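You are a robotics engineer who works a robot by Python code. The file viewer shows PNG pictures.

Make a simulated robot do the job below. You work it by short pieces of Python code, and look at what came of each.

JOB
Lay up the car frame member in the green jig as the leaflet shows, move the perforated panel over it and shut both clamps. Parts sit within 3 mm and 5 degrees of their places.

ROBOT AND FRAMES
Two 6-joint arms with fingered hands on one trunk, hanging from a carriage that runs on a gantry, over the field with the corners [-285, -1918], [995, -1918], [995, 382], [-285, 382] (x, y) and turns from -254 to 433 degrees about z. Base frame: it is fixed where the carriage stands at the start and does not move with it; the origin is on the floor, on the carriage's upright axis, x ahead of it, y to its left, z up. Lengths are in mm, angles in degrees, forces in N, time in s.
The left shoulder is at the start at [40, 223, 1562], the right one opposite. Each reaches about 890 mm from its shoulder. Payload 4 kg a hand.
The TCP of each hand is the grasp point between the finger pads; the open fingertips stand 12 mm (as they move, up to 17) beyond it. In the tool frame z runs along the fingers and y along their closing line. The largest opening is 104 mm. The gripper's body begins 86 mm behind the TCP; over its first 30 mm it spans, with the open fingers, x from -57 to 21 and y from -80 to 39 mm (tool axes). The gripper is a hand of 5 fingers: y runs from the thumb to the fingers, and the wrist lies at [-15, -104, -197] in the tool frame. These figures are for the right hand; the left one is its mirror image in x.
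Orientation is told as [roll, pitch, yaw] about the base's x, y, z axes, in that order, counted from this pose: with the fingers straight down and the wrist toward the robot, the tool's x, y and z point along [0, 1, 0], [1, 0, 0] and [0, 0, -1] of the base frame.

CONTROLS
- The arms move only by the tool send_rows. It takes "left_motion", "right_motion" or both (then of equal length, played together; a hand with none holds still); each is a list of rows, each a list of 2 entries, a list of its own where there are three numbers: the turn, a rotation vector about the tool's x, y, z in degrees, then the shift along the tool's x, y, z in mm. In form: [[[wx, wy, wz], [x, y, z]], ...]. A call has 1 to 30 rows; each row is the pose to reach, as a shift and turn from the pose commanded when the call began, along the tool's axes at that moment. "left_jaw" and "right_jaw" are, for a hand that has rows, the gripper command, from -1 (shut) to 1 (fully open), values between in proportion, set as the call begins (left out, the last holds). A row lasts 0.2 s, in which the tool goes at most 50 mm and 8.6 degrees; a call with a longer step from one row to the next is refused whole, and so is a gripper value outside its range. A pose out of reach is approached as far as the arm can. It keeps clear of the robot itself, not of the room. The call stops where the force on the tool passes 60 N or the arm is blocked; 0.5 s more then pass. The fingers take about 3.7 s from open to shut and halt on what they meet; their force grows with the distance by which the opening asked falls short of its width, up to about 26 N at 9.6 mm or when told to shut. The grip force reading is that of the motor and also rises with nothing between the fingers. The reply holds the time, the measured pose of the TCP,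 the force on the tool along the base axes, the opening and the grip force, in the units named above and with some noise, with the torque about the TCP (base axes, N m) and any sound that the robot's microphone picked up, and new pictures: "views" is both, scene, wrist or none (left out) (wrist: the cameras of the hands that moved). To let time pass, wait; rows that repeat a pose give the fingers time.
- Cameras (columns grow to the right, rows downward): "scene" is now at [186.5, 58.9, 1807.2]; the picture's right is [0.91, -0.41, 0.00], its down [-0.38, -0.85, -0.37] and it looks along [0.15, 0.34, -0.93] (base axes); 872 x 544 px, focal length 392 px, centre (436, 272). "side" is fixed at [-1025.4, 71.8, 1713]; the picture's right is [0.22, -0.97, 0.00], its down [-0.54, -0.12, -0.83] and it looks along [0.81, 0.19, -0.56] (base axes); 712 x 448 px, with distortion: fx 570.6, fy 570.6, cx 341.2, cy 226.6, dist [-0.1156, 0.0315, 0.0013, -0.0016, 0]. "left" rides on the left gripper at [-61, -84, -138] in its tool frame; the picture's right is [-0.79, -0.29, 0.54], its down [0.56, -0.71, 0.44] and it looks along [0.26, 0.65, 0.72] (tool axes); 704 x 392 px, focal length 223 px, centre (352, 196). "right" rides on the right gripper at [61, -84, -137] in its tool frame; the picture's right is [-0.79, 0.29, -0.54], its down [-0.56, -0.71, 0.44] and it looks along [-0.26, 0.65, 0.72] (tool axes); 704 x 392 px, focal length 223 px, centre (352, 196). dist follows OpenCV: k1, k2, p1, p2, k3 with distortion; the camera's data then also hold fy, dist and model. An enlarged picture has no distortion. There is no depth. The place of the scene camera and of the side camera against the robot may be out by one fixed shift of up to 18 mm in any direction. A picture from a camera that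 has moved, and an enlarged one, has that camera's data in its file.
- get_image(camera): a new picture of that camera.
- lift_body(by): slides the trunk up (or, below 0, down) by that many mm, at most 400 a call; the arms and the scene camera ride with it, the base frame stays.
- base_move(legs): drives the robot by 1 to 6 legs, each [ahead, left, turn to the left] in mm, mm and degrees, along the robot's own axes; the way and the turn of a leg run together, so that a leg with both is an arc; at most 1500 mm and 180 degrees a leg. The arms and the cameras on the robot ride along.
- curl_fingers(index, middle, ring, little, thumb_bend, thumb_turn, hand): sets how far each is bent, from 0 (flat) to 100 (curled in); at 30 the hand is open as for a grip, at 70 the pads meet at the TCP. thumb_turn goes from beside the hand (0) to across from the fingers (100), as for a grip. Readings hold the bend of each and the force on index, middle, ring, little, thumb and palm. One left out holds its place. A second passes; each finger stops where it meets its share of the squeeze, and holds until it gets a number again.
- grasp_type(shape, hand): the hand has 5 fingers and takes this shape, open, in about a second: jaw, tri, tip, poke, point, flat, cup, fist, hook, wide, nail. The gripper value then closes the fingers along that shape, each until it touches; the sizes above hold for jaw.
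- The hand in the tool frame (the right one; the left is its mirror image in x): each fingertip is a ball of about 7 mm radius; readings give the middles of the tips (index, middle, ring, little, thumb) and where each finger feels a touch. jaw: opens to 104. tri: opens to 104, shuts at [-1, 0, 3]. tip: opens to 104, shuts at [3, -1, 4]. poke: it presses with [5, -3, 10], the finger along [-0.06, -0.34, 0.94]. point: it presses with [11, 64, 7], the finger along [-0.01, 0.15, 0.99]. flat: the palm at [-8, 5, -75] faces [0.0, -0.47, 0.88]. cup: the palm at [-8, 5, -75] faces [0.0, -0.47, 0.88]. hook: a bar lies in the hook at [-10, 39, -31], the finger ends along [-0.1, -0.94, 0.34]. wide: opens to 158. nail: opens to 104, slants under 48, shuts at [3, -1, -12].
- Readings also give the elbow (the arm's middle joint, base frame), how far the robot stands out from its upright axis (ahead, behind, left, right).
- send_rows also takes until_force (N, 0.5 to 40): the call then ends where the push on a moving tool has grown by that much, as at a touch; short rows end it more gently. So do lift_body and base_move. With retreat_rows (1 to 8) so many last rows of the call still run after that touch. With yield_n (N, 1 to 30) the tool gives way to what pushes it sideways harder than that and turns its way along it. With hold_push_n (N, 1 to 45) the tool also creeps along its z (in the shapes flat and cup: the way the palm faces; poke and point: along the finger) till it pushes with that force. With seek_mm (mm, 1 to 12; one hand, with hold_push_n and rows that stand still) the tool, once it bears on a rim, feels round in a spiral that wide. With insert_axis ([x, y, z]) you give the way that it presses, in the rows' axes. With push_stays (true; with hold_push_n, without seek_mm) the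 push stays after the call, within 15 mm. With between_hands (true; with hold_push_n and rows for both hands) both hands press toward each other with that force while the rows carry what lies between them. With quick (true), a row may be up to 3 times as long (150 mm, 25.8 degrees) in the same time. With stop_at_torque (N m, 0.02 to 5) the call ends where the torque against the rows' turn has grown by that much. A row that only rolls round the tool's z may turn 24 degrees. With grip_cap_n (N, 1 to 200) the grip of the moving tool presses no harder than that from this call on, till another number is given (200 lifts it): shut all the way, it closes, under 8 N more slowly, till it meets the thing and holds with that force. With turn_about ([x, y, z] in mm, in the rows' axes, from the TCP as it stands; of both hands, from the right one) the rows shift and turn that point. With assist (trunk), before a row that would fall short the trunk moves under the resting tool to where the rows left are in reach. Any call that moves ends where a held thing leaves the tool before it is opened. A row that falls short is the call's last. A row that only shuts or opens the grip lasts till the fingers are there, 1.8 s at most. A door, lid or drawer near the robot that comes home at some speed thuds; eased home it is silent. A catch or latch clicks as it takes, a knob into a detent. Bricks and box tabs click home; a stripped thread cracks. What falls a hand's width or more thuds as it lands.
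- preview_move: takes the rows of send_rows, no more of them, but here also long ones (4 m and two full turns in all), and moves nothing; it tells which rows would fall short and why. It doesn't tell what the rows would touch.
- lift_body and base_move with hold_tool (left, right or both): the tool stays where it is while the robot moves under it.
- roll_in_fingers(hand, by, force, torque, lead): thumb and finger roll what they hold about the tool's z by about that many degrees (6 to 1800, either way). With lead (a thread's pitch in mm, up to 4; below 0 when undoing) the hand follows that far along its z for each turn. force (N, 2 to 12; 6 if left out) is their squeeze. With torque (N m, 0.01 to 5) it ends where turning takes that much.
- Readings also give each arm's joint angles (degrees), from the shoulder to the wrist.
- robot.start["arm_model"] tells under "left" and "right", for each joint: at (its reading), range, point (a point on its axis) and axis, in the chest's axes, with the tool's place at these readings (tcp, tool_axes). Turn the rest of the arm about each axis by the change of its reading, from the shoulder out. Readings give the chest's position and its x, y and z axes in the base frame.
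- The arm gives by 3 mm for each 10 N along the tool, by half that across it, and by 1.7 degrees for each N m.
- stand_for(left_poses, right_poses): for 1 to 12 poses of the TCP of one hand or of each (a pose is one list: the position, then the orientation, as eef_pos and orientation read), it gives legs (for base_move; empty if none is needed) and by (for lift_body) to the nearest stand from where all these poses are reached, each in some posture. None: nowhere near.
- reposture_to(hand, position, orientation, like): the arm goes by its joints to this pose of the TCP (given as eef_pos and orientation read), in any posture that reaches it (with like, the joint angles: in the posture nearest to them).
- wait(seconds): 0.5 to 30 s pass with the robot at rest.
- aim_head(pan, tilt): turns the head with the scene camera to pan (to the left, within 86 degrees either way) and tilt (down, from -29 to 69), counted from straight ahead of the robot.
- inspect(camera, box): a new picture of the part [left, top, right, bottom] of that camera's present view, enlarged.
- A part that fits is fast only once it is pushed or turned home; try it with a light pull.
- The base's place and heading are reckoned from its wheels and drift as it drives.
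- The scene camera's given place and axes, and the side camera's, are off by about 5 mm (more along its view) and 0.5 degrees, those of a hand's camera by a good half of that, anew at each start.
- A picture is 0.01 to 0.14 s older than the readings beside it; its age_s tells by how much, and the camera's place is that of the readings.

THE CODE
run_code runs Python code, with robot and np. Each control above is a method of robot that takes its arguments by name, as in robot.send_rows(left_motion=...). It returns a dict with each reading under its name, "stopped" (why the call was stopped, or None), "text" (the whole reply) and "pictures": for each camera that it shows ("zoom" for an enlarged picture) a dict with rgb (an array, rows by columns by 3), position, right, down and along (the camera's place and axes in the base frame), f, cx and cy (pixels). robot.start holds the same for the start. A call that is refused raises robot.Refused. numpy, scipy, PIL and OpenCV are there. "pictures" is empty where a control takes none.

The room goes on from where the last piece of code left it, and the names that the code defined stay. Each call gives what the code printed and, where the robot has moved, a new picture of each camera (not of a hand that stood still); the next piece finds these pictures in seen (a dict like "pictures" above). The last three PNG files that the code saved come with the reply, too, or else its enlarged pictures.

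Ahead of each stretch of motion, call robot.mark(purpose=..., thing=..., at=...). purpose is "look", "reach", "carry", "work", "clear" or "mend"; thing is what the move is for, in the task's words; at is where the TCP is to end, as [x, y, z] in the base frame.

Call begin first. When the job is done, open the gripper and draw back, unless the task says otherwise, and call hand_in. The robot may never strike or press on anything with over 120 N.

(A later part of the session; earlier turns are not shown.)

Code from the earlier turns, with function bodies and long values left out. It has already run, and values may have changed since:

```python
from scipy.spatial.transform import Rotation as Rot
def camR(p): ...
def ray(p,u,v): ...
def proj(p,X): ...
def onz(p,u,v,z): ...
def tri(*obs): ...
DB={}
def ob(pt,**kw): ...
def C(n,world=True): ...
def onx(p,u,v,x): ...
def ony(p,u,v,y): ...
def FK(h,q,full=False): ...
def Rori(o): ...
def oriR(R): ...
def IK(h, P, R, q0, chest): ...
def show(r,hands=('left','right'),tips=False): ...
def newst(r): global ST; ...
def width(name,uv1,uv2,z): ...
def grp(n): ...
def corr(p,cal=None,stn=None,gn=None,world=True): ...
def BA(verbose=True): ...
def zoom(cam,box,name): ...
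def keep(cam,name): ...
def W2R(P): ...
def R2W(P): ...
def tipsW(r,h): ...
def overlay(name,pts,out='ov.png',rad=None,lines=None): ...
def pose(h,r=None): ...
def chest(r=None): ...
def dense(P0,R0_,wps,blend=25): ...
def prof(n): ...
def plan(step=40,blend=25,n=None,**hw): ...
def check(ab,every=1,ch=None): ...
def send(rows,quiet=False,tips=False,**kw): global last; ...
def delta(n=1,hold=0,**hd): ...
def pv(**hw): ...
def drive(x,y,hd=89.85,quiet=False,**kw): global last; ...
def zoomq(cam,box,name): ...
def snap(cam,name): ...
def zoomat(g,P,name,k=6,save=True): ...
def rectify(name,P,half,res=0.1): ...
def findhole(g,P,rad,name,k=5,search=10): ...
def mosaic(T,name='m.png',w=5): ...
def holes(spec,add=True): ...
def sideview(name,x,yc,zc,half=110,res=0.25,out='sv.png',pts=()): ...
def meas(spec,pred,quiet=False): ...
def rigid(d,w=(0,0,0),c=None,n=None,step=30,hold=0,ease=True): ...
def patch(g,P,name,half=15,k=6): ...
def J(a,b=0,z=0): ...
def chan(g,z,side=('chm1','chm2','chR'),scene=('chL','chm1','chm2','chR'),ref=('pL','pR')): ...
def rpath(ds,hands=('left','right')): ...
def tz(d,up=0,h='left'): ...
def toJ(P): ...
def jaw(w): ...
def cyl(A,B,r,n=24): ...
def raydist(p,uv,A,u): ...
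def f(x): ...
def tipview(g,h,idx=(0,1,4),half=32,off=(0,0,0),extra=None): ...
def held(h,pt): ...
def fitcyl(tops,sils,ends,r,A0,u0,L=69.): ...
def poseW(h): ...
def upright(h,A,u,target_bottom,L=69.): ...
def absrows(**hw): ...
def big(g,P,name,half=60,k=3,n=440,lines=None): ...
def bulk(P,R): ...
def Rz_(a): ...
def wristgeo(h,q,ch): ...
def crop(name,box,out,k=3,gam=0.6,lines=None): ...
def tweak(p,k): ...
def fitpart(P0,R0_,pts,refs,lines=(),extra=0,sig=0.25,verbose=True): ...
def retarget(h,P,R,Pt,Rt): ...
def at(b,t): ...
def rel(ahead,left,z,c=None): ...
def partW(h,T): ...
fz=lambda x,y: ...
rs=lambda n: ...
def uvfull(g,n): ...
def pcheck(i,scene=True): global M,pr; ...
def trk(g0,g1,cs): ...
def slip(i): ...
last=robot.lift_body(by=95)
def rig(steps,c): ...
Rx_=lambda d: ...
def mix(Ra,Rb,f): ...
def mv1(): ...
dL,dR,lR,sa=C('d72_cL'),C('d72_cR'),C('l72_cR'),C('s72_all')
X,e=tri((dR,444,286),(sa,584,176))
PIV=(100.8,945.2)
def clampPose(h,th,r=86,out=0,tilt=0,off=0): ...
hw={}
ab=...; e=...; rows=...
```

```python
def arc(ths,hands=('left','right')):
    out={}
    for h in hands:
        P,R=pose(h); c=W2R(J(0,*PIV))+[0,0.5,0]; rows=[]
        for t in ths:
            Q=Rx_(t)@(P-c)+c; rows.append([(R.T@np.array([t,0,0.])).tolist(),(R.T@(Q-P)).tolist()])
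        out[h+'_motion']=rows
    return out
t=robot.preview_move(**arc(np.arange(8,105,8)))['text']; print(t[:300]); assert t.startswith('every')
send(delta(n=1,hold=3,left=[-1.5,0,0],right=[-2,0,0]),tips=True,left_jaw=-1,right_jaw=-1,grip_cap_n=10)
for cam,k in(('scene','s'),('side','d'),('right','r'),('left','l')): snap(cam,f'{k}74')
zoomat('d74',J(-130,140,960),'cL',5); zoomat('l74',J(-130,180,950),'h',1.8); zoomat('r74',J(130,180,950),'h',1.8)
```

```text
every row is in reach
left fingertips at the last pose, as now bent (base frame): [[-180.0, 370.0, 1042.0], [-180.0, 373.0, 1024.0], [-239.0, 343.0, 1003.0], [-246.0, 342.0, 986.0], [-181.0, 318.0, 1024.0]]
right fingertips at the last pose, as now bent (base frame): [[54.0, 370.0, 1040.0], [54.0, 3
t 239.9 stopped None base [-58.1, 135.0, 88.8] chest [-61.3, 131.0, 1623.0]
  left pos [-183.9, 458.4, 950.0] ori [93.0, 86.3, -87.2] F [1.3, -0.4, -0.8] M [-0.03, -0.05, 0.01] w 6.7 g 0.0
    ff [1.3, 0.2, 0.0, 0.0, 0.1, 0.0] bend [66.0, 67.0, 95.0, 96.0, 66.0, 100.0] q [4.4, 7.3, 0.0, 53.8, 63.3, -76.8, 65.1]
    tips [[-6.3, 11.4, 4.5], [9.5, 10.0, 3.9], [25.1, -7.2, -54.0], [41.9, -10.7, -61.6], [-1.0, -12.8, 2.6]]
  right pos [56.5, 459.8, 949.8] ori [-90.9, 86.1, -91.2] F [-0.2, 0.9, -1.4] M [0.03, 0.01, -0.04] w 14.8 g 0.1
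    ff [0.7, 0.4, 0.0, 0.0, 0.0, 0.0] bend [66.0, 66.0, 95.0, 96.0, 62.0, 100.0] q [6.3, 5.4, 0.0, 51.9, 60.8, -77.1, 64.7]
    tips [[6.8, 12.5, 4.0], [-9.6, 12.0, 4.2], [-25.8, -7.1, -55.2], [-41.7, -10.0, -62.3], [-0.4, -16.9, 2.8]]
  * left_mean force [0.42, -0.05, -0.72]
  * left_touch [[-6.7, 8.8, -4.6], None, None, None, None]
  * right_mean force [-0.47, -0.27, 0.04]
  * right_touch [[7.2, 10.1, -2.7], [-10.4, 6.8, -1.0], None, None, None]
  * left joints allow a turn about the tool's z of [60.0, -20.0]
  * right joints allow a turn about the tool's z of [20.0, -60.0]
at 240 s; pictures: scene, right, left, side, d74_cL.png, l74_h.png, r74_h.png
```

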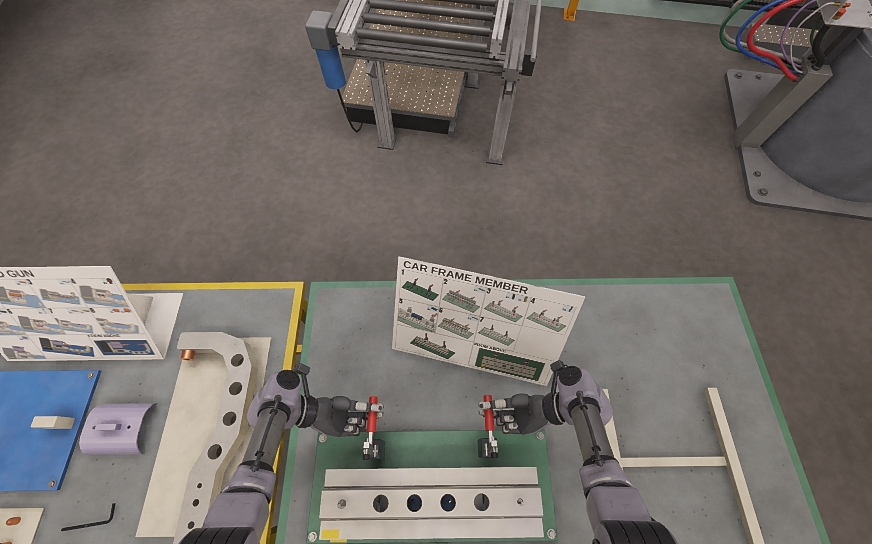

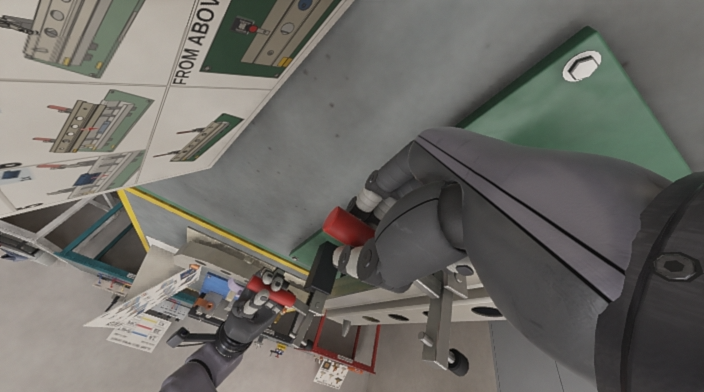

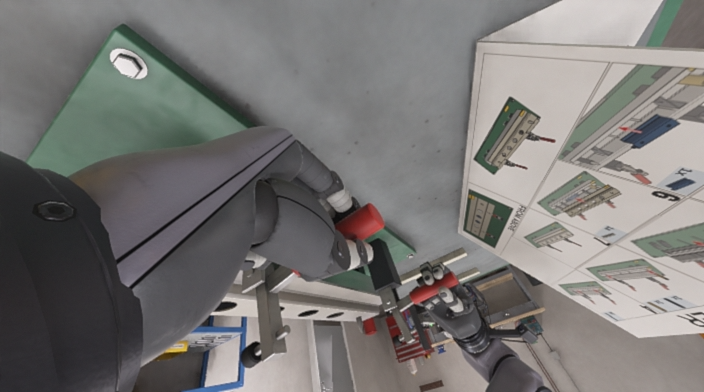

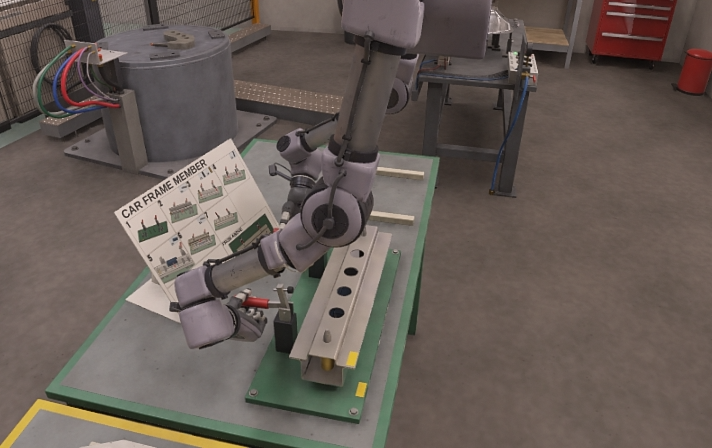

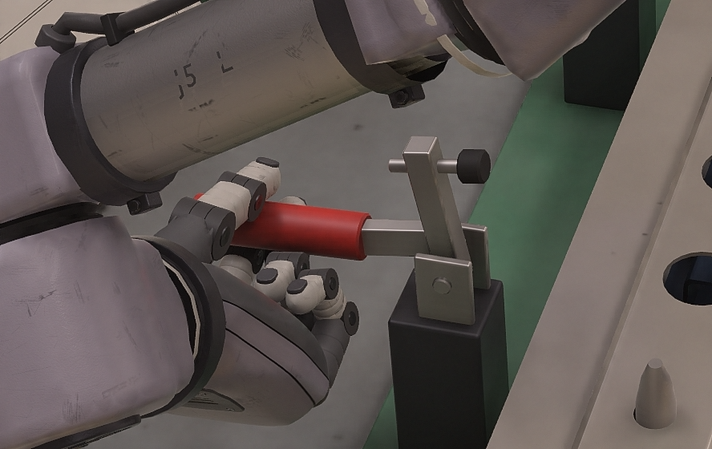

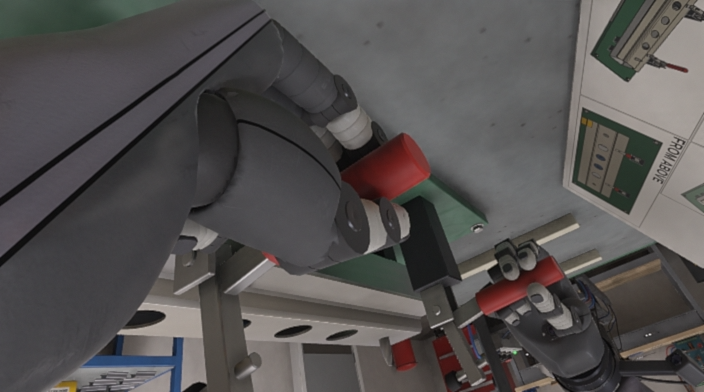

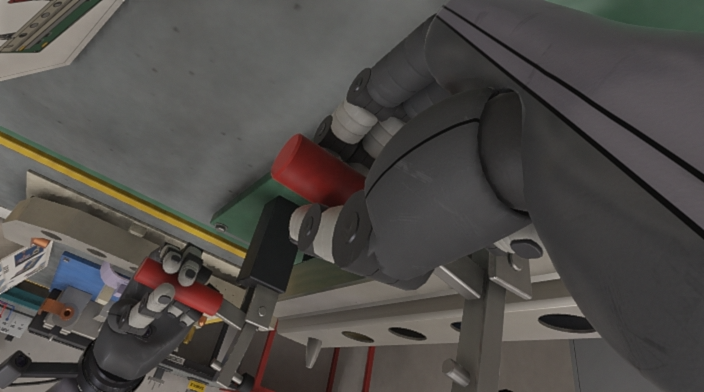

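```python
robot.mark(purpose='work',thing='both clamps',at=clampPose('right',100)[0].tolist())
send(arc([1.5,5,10,16,23,30,37,44,51,58,65,71,76,79]),tips=True)
for cam,k in(('scene','s'),('side','d'),('right','r'),('left','l')): snap(cam,f'{k}75')
zoomat('s75',J(0,90,980),'all',3); zoomat('l75',J(130,85,980),'cR',3.5); zoomat('r75',J(-130,85,980),'cL',3.5)
```

```text
t 243.6 stopped None base [-58.1, 135.0, 88.8] chest [-61.8, 131.8, 1623.6]
  left pos [-181.2, 385.0, 1030.6] ori [-89.8, 14.6, 90.2] F [10.2, 1.4, -2.4] M [-0.01, 0.0, -0.08] w 2.6 g 9.7
    ff [8.7, 4.7, 0.1, 0.0, 7.6, 0.1] bend [69.0, 70.0, 100.0, 100.0, 69.0, 100.0] q [-20.9, 14.4, 0.0, 73.2, 119.9, -59.1, -26.5]
    tips [[-6.1, 9.5, 3.9], [10.6, 6.3, 3.6], [27.4, -4.5, -66.8], [42.5, -7.6, -71.8], [0.4, -8.3, 1.9]]
  right pos [54.1, 383.6, 1030.4] ori [90.3, 14.8, 90.4] F [-9.5, 1.3, -2.4] M [-0.03, 0.02, 0.07] w 6.9 g 10.0
    ff [6.0, 3.7, 0.1, 0.1, 6.1, 0.0] bend [69.0, 70.0, 100.0, 100.0, 67.0, 100.0] q [-19.3, 12.7, 0.0, 72.7, 116.3, -60.8, -24.7]
    tips [[6.2, 9.7, 2.8], [-9.7, 6.2, 2.7], [-26.3, -5.4, -65.0], [-43.0, -6.7, -71.0], [-0.4, -6.7, 0.6]]
  * left_touch [[-6.0, 10.9, -7.0], [9.2, 7.7, -3.1], None, None, [0.4, -5.7, -7.5]]
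  * right_touch [[7.4, 11.1, -7.2], [-10.4, 8.0, -4.4], None, None, [0.2, -5.3, -6.9]]
  * left joints allow a turn about the tool's z of [30.0, -130.0]
  * right joints allow a turn about the tool's z of [130.0, -30.0]
at 244 s; pictures: scene, right, left, side, s75_all.png, l75_cR.png, r75_cL.png
```

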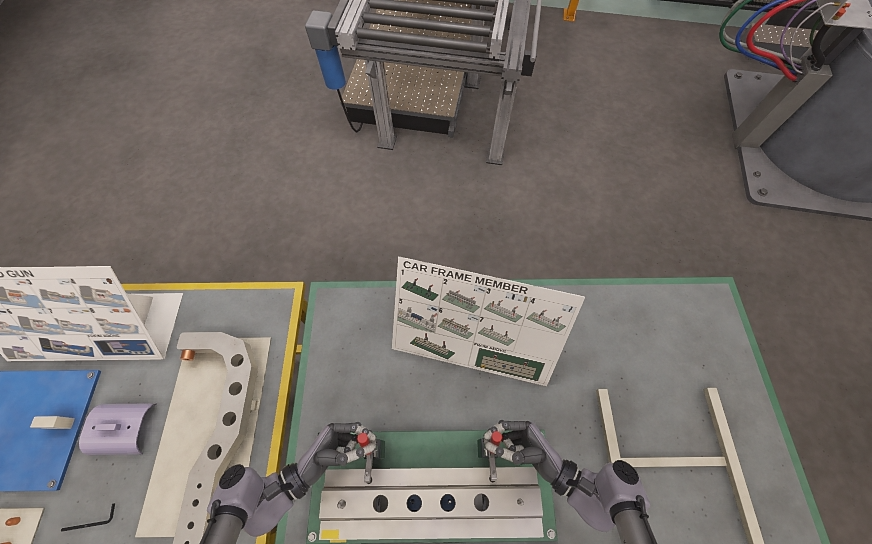

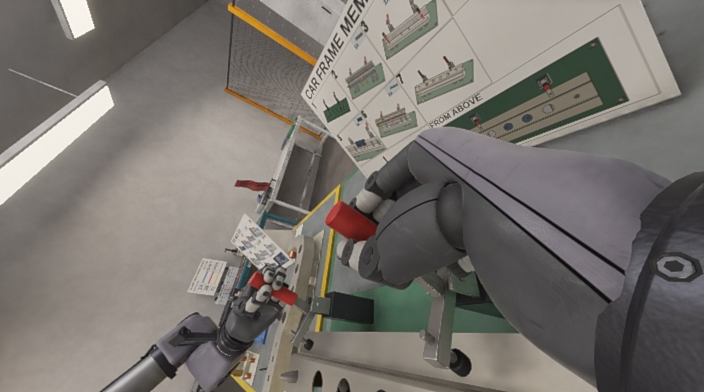

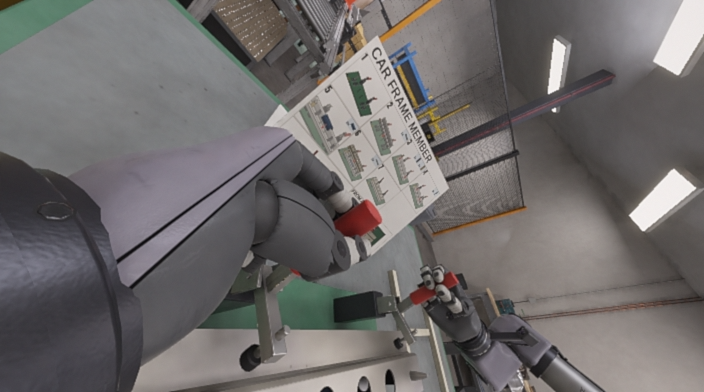

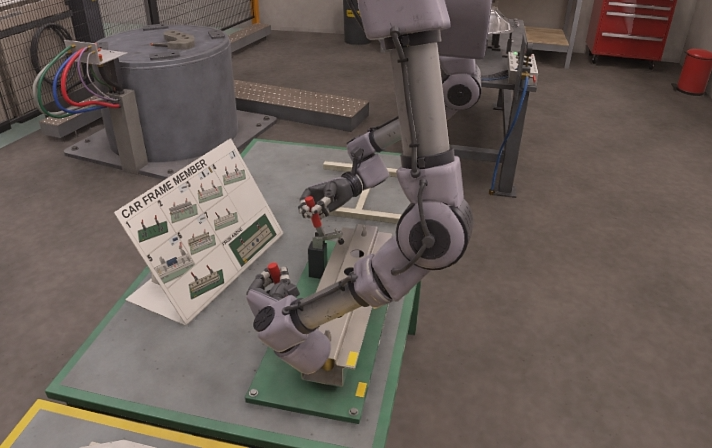

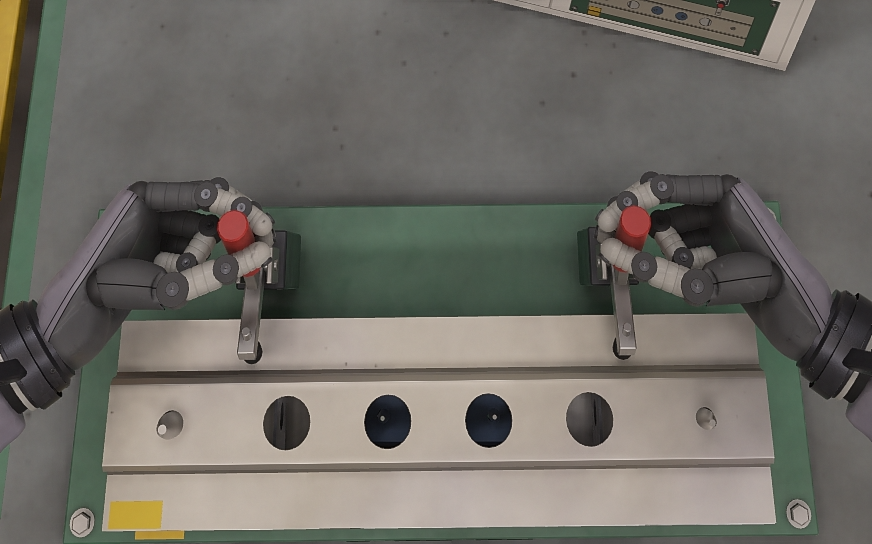

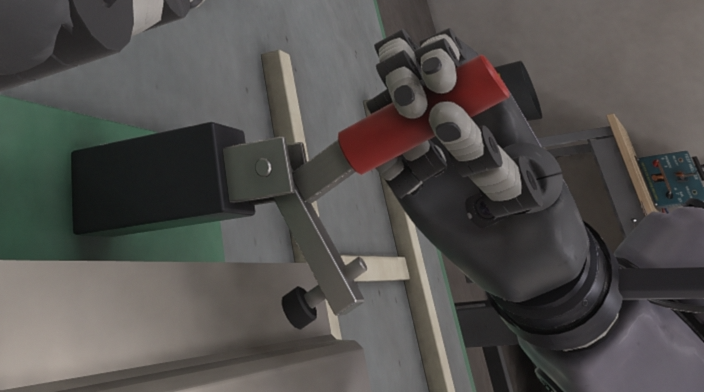

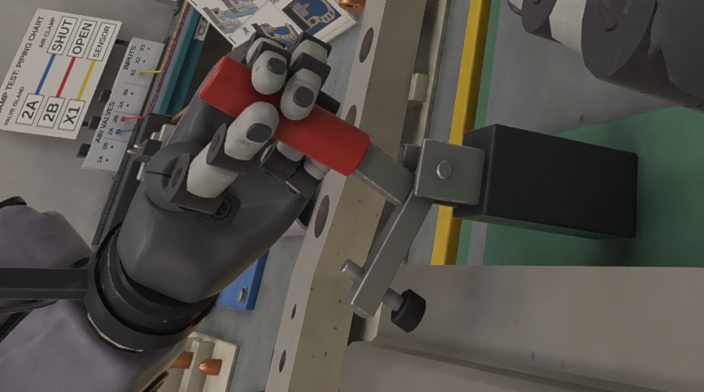

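```python
rows=arc([3,6,9,12,15,17.5,19.5,21,22.5,24,25.5,27])
for h in('left','right'):
    for r in rows[h+'_motion']: r[1][2]+=1.5
t=robot.preview_move(**rows)['text']; assert t.startswith('every'),t
send(rows,tips=True,until_force=14)
for cam,k in(('scene','s'),('side','d'),('right','r'),('left','l')): snap(cam,f'{k}76')
zoomat('d76',J(130,80,960),'cR',6); zoomat('l76',J(130,85,980),'cR',3.5); zoomat('r76',J(-130,85,980),'cL',3.5)
```

```text
t 246.5 stopped None base [-58.0, 135.0, 88.8] chest [-61.8, 132.8, 1623.1]
  left pos [-182.1, 349.5, 1028.9] ori [-89.8, -12.4, 90.1] F [7.3, 7.2, 0.0] M [-0.09, -0.03, -0.06] w 3.0 g 10.2
    ff [9.0, 2.7, 0.0, 0.0, 6.8, 0.0] bend [67.0, 71.0, 100.0, 100.0, 68.0, 100.0] q [-13.2, 13.2, 0.0, 48.5, 134.5, -82.3, -66.0]
    tips [[-6.1, 10.7, 4.5], [10.5, 4.6, 3.1], [27.4, -4.5, -66.8], [42.5, -7.6, -71.8], [-1.1, -6.5, 1.0]]
  right pos [51.8, 349.2, 1027.6] ori [90.3, -12.3, 90.3] F [-7.0, 6.8, 2.0] M [-0.05, -0.01, 0.13] w 5.8 g 9.3
    ff [8.8, 2.6, 0.0, 0.0, 5.1, 0.0] bend [68.0, 70.0, 100.0, 100.0, 68.0, 100.0] q [-11.1, 12.0, 0.0, 46.8, 131.5, -83.6, -65.2]
    tips [[6.0, 11.1, 2.2], [-9.9, 6.0, 2.3], [-26.3, -5.4, -65.0], [-43.0, -6.7, -71.0], [1.0, -4.7, 1.0]]
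  * left_touch [[-8.0, 14.8, -12.2], [9.8, 8.4, -4.7], None, None, [-0.6, -5.4, -8.6]]
  * right_touch [[7.6, 14.0, -8.8], [-10.2, 9.2, -4.8], None, None, [0.9, -4.0, -8.2]]
  * left joints allow a turn about the tool's z of [10.0, -160.0]
  * right joints allow a turn about the tool's z of [160.0, -10.0]
  * heard click, click
at 246 s; pictures: scene, right, left, side, d76_cR.png, l76_cR.png, r76_cL.png
```

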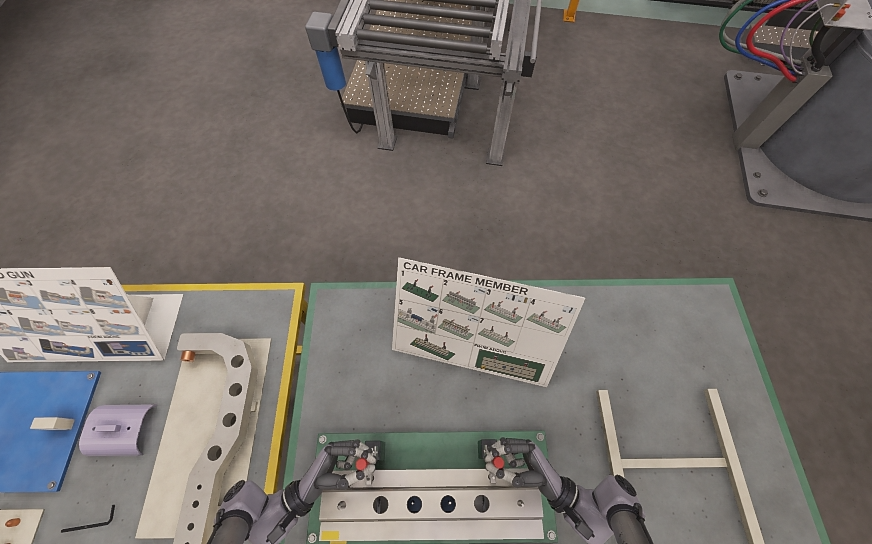

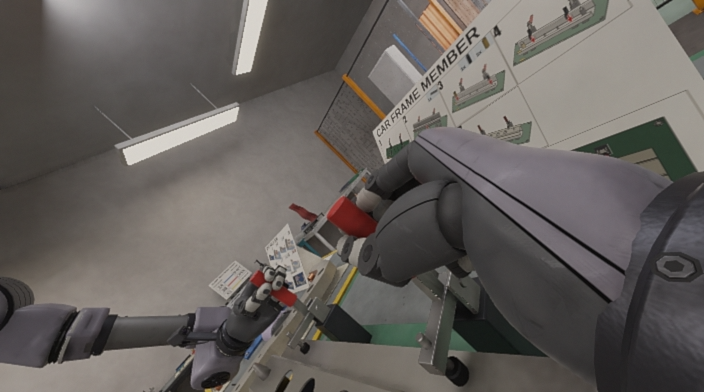

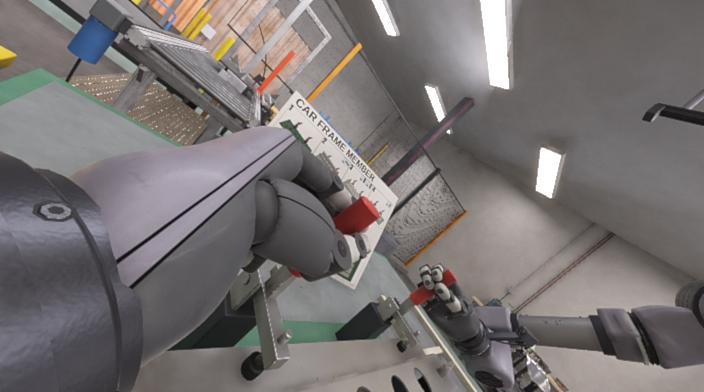

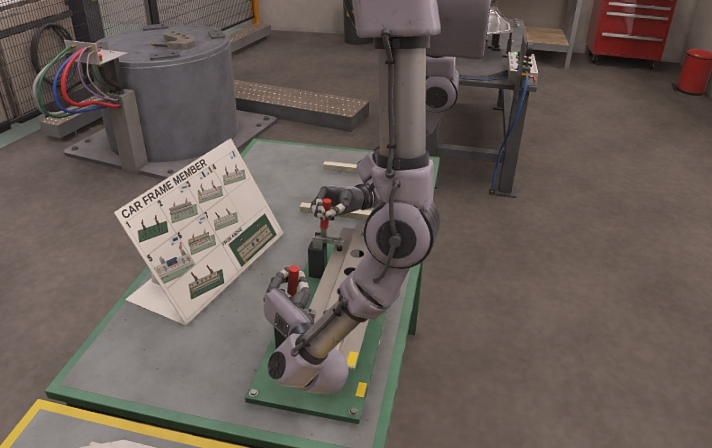

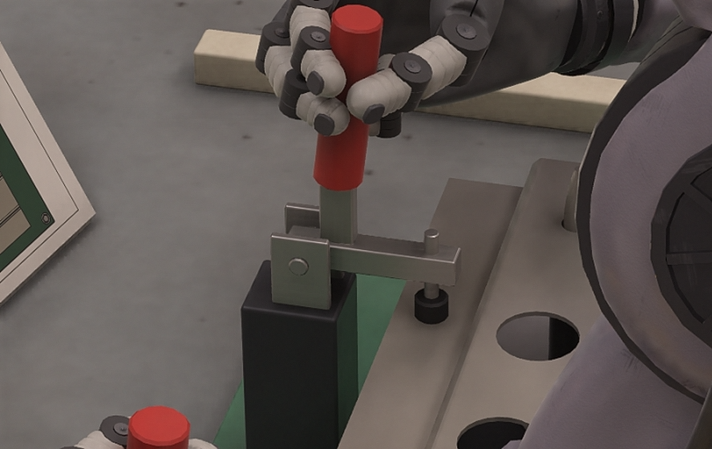

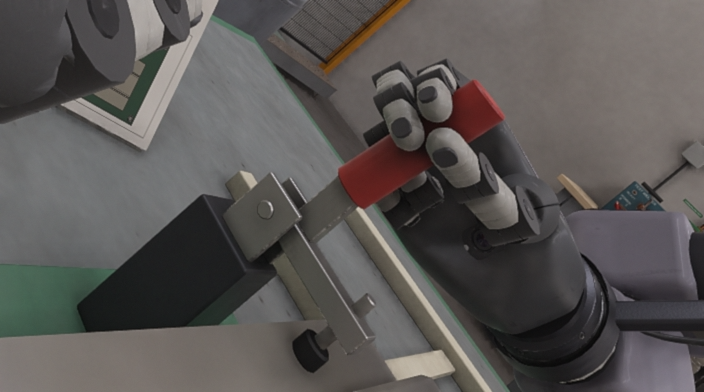

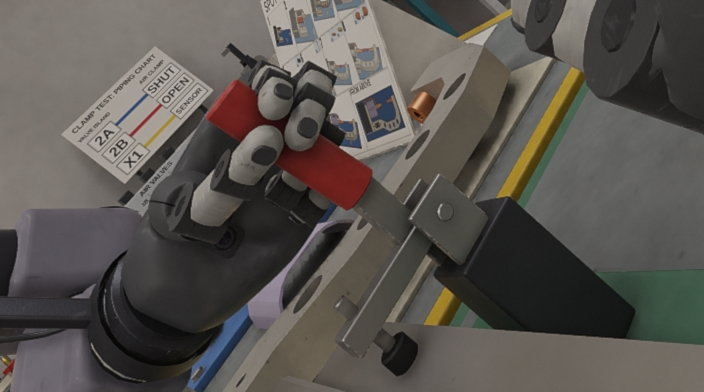

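```python
def ang(P,ref): 
    p=toJ(P)[1:]-PIV; r=np.array(ref)-PIV; return round(float(np.degrees(np.arctan2(p[1],p[0])-np.arctan2(r[1],r[0]))%360),1),toJ(P).round(1)
d=C('d76_cR'); xR,xL=J(130,0,0)[0],J(-130,0,0)[0]
print('R handle',ang(onx(d,357,19,xR),(213,948.3)),'spindle',ang(onx(d,432,233,xR),(124.2,993.5)),'pad',ang(onx(d,431.3,314.5,xR),(84.2,1000.2)))
print('L handle',ang(onx(d,159,427,xL),(213,948.3)))
```

```text
R handle (99.9, array([ 130. ,   78.4, 1055.3])) spindle (99.3, array([130. ,  49. , 960.6])) pad (98.5, array([130. ,  49.2, 920.8]))
L handle (99.9, array([-130. ,   78.6, 1054.3]))
at 246 s; pictures: none, as the robot has not moved
```

```python
robot.mark(purpose='clear',thing='both clamps',at=(pose('right')[0]+[130,-20,110]).tolist())
send(arc([-1.5,-3,-4.5,-5.5,-5.5]),left_jaw=1,right_jaw=1,tips=True)
assert min(last['left_grip_width'],last['right_grip_width'])>28 and max(last['left_finger forces']+last['right_finger forces'])<1.5
hw={}
for h,sg in(('left',-1),('right',1)):
    P,R=pose(h); hw[h]=[(P+[sg*55,0,12],R),(P+[sg*130,-25,110],Rx_(-30)@R)]
rows,ab=plan(step=30,**hw); t=robot.preview_move(**rows)['text']; assert t.startswith('every'),t
send(rows)
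for cam,k in(('scene','s'),('side','d'),('right','r'),('left','l')): snap(cam,f'{k}77')
zoomat('s77',J(0,30,930),'all',3); zoomat('d77',J(130,80,960),'cR',5); zoomat('d77',J(-160,50,950),'cL',3.2)
```

```text
t 248.0 stopped None base [-58.1, 135.0, 88.8] chest [-61.7, 133.2, 1622.9]
  left pos [-182.8, 351.9, 1029.1] ori [-90.1, -7.0, 90.0] F [-0.5, 0.6, 0.0] M [-0.01, 0.0, -0.01] w 47.3 g 0.1
    ff [0.0, 0.0, 0.0, 0.0, 0.0, 0.0] bend [51.0, 51.0, 95.0, 97.0, 56.0, 100.0] q [-15.3, 13.7, 0.0, 53.5, 133.3, -77.7, -59.2]
    tips [[-8.5, 31.2, 3.5], [10.0, 32.2, 4.1], [26.2, -7.1, -55.0], [42.5, -9.8, -62.1], [-0.1, -32.9, 2.6]]
  right pos [55.6, 351.7, 1027.9] ori [90.2, -6.7, 90.3] F [-0.2, -0.2, 0.0] M [0.04, 0.02, 0.0] w 50.5 g 0.1
    ff [0.1, 0.1, 0.0, 0.2, 0.0, 0.0] bend [48.0, 50.0, 96.0, 96.0, 51.0, 100.0] q [-13.9, 12.6, 0.0, 53.6, 130.2, -78.0, -57.5]
    tips [[9.1, 35.9, 3.5], [-9.4, 34.1, 4.6], [-25.9, -7.1, -56.1], [-42.4, -8.8, -62.2], [0.3, -33.9, 3.3]]
  * left joints allow a turn about the tool's z of [10.0, -160.0]
  * right joints allow a turn about the tool's z of [150.0, -10.0]
t 250.6 stopped None base [-58.1, 135.0, 88.8] chest [-61.6, 133.2, 1622.9]
  left pos [-313.8, 327.1, 1140.6] ori [-89.9, 23.3, 90.1] F [-0.1, -0.6, -0.2] M [0.0, -0.04, 0.05] w 98.9 g 0.0
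    ff [0.0, 0.0, 0.0, 0.0, 0.1, 0.1] bend [30.0, 30.0, 95.0, 96.0, 34.0, 98.0] q [-43.2, 45.3, 0.0, 96.4, 147.8, -49.2, -20.4]
  right pos [183.8, 326.8, 1136.8] ori [90.4, 23.5, 90.4] F [0.4, 0.6, -0.7] M [0.01, 0.05, -0.03] w 96.7 g 0.0
    ff [0.0, 0.1, 0.0, 0.1, 0.0, 0.0] bend [32.0, 30.0, 95.0, 96.0, 35.0, 98.0] q [-40.5, 42.7, 0.0, 97.0, 141.3, -50.5, -15.4]
  * left joints allow a turn about the tool's z of [80.0, -130.0]
  * right joints allow a turn about the tool's z of [120.0, -80.0]
at 252 s; pictures: scene, right, left, side, s77_all.png, d77_cR.png, d77_cL.png
```

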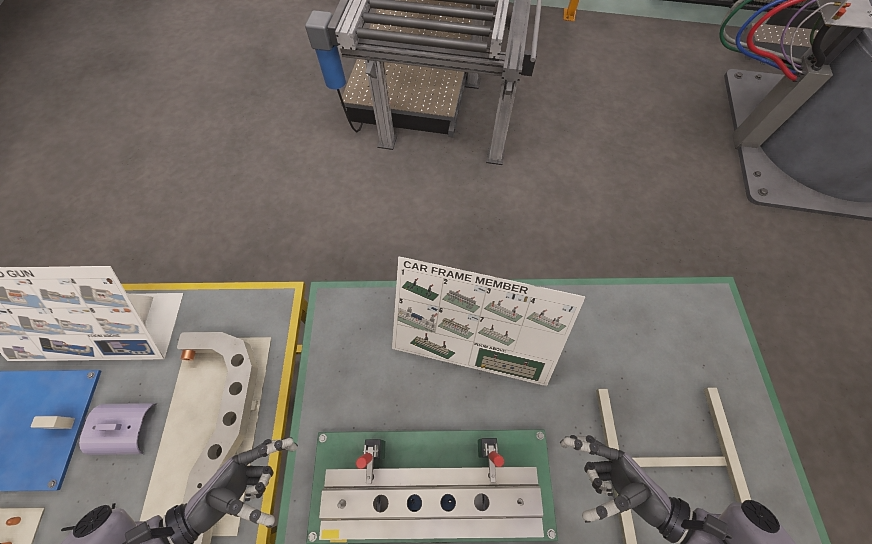

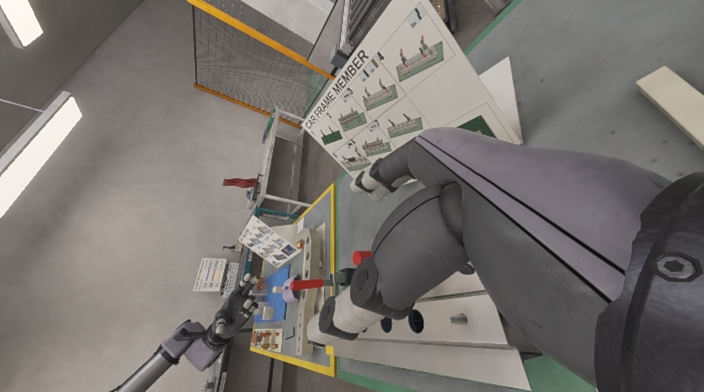

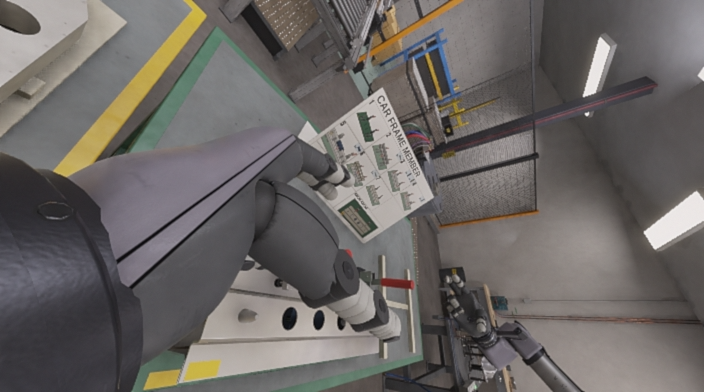

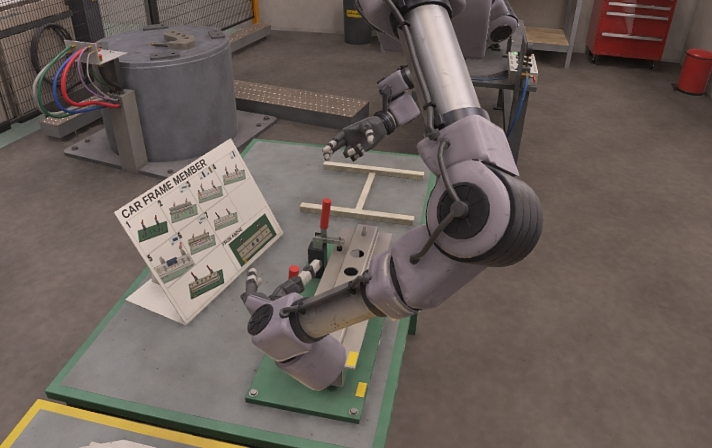

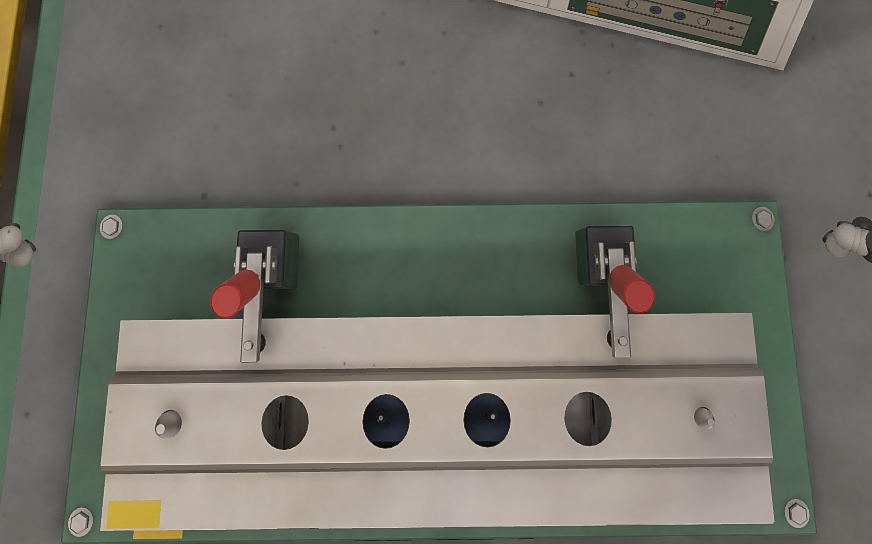

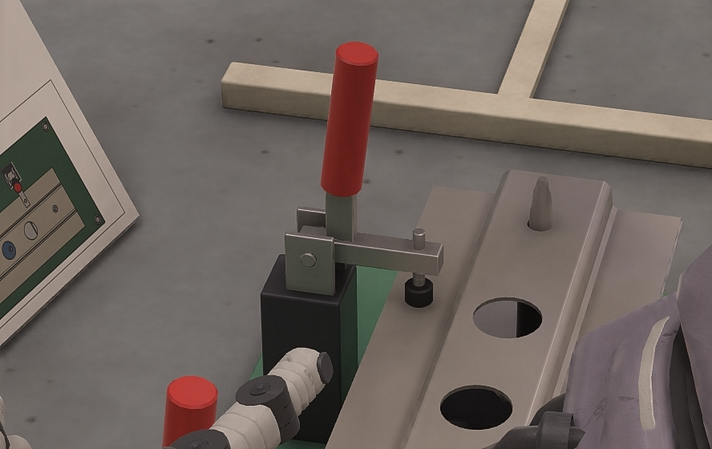

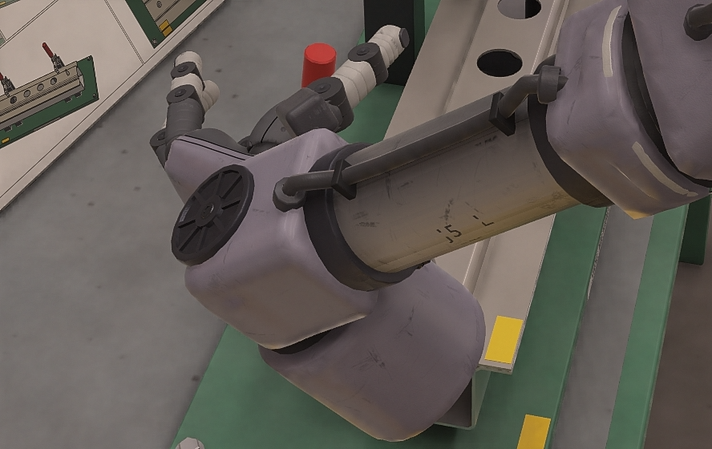

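```python
d=C('d77_cR'); s=C('s77_all')
print('R',ang(onx(d,357,54,xR),(213,948.3)),'L',ang(onx(d,192,393,xL),(213,948.3)))
for uv in((120.5,321),(751.5,313),(101,530),(774,523.5)): print('panel corner',toJ(onz(s,*uv,919.5)).round(1))
print('crown at right pin',toJ(onx(d,539.5,225,J(185,0,0)[0])).round(1),'left',toJ(onx(C('d72_end'),382,103,J(-185,0,0)[0])).round(1))
print('webs',toJ(onz(s,280,423,912.5)).round(1),toJ(onz(s,593,419,912.5)).round(1))
mosaic([DB['s0']['rgb'],DB['s45']['rgb'],DB['s72']['rgb'],DB['s77']['rgb']],'cmp.png',2)
```

```text
R (99.9, array([ 130. ,   78.5, 1054.9])) L (99.9, array([-130. ,   78.7, 1054.4]))
panel corner [-229.9   64.7  919.5]
panel corner [230.3  65.  919.5]
panel corner [-229.3  -62.7  919.5]
panel corner [230.2 -63.7 919.5]
crown at right pin [185.    1.  935.3] left [-185.     0.9  934.7]
webs [-111.2   -1.5  912.5] [111.2  -1.3 912.5]
at 252 s; pictures: cmp.png
```

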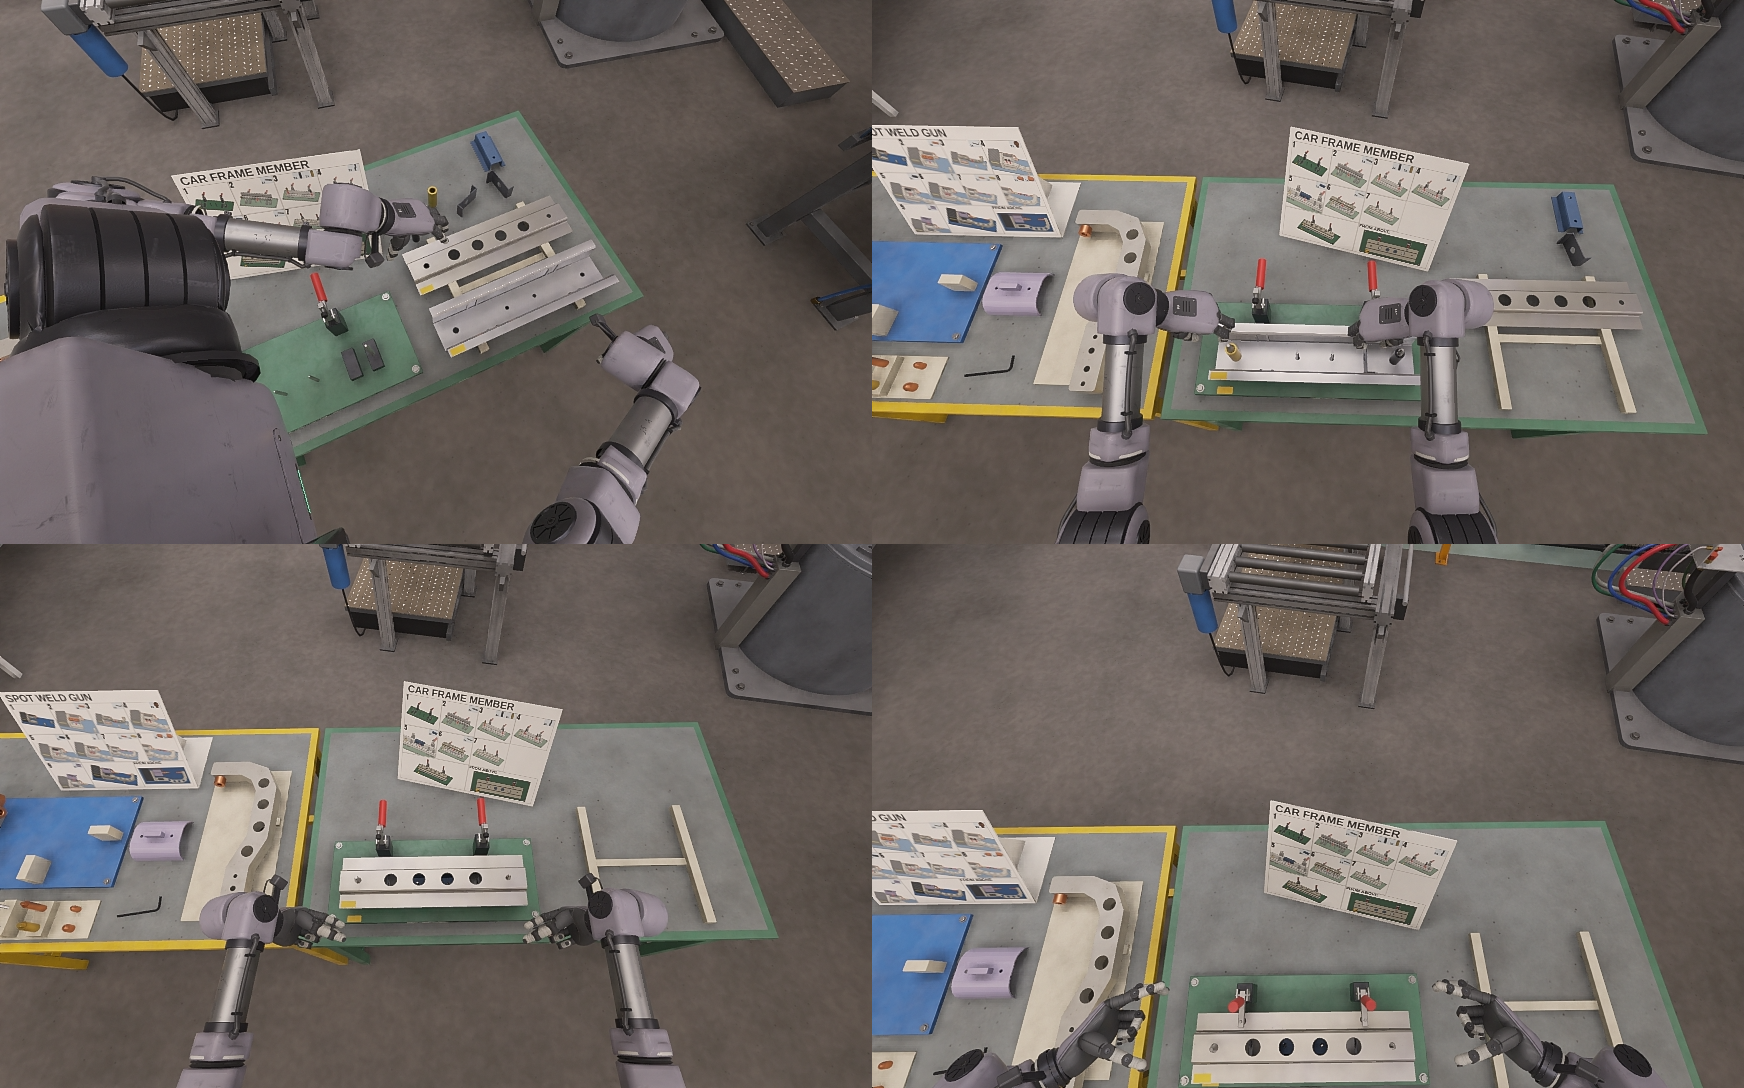

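Request:
hand_in()

```text
Handed in.
```

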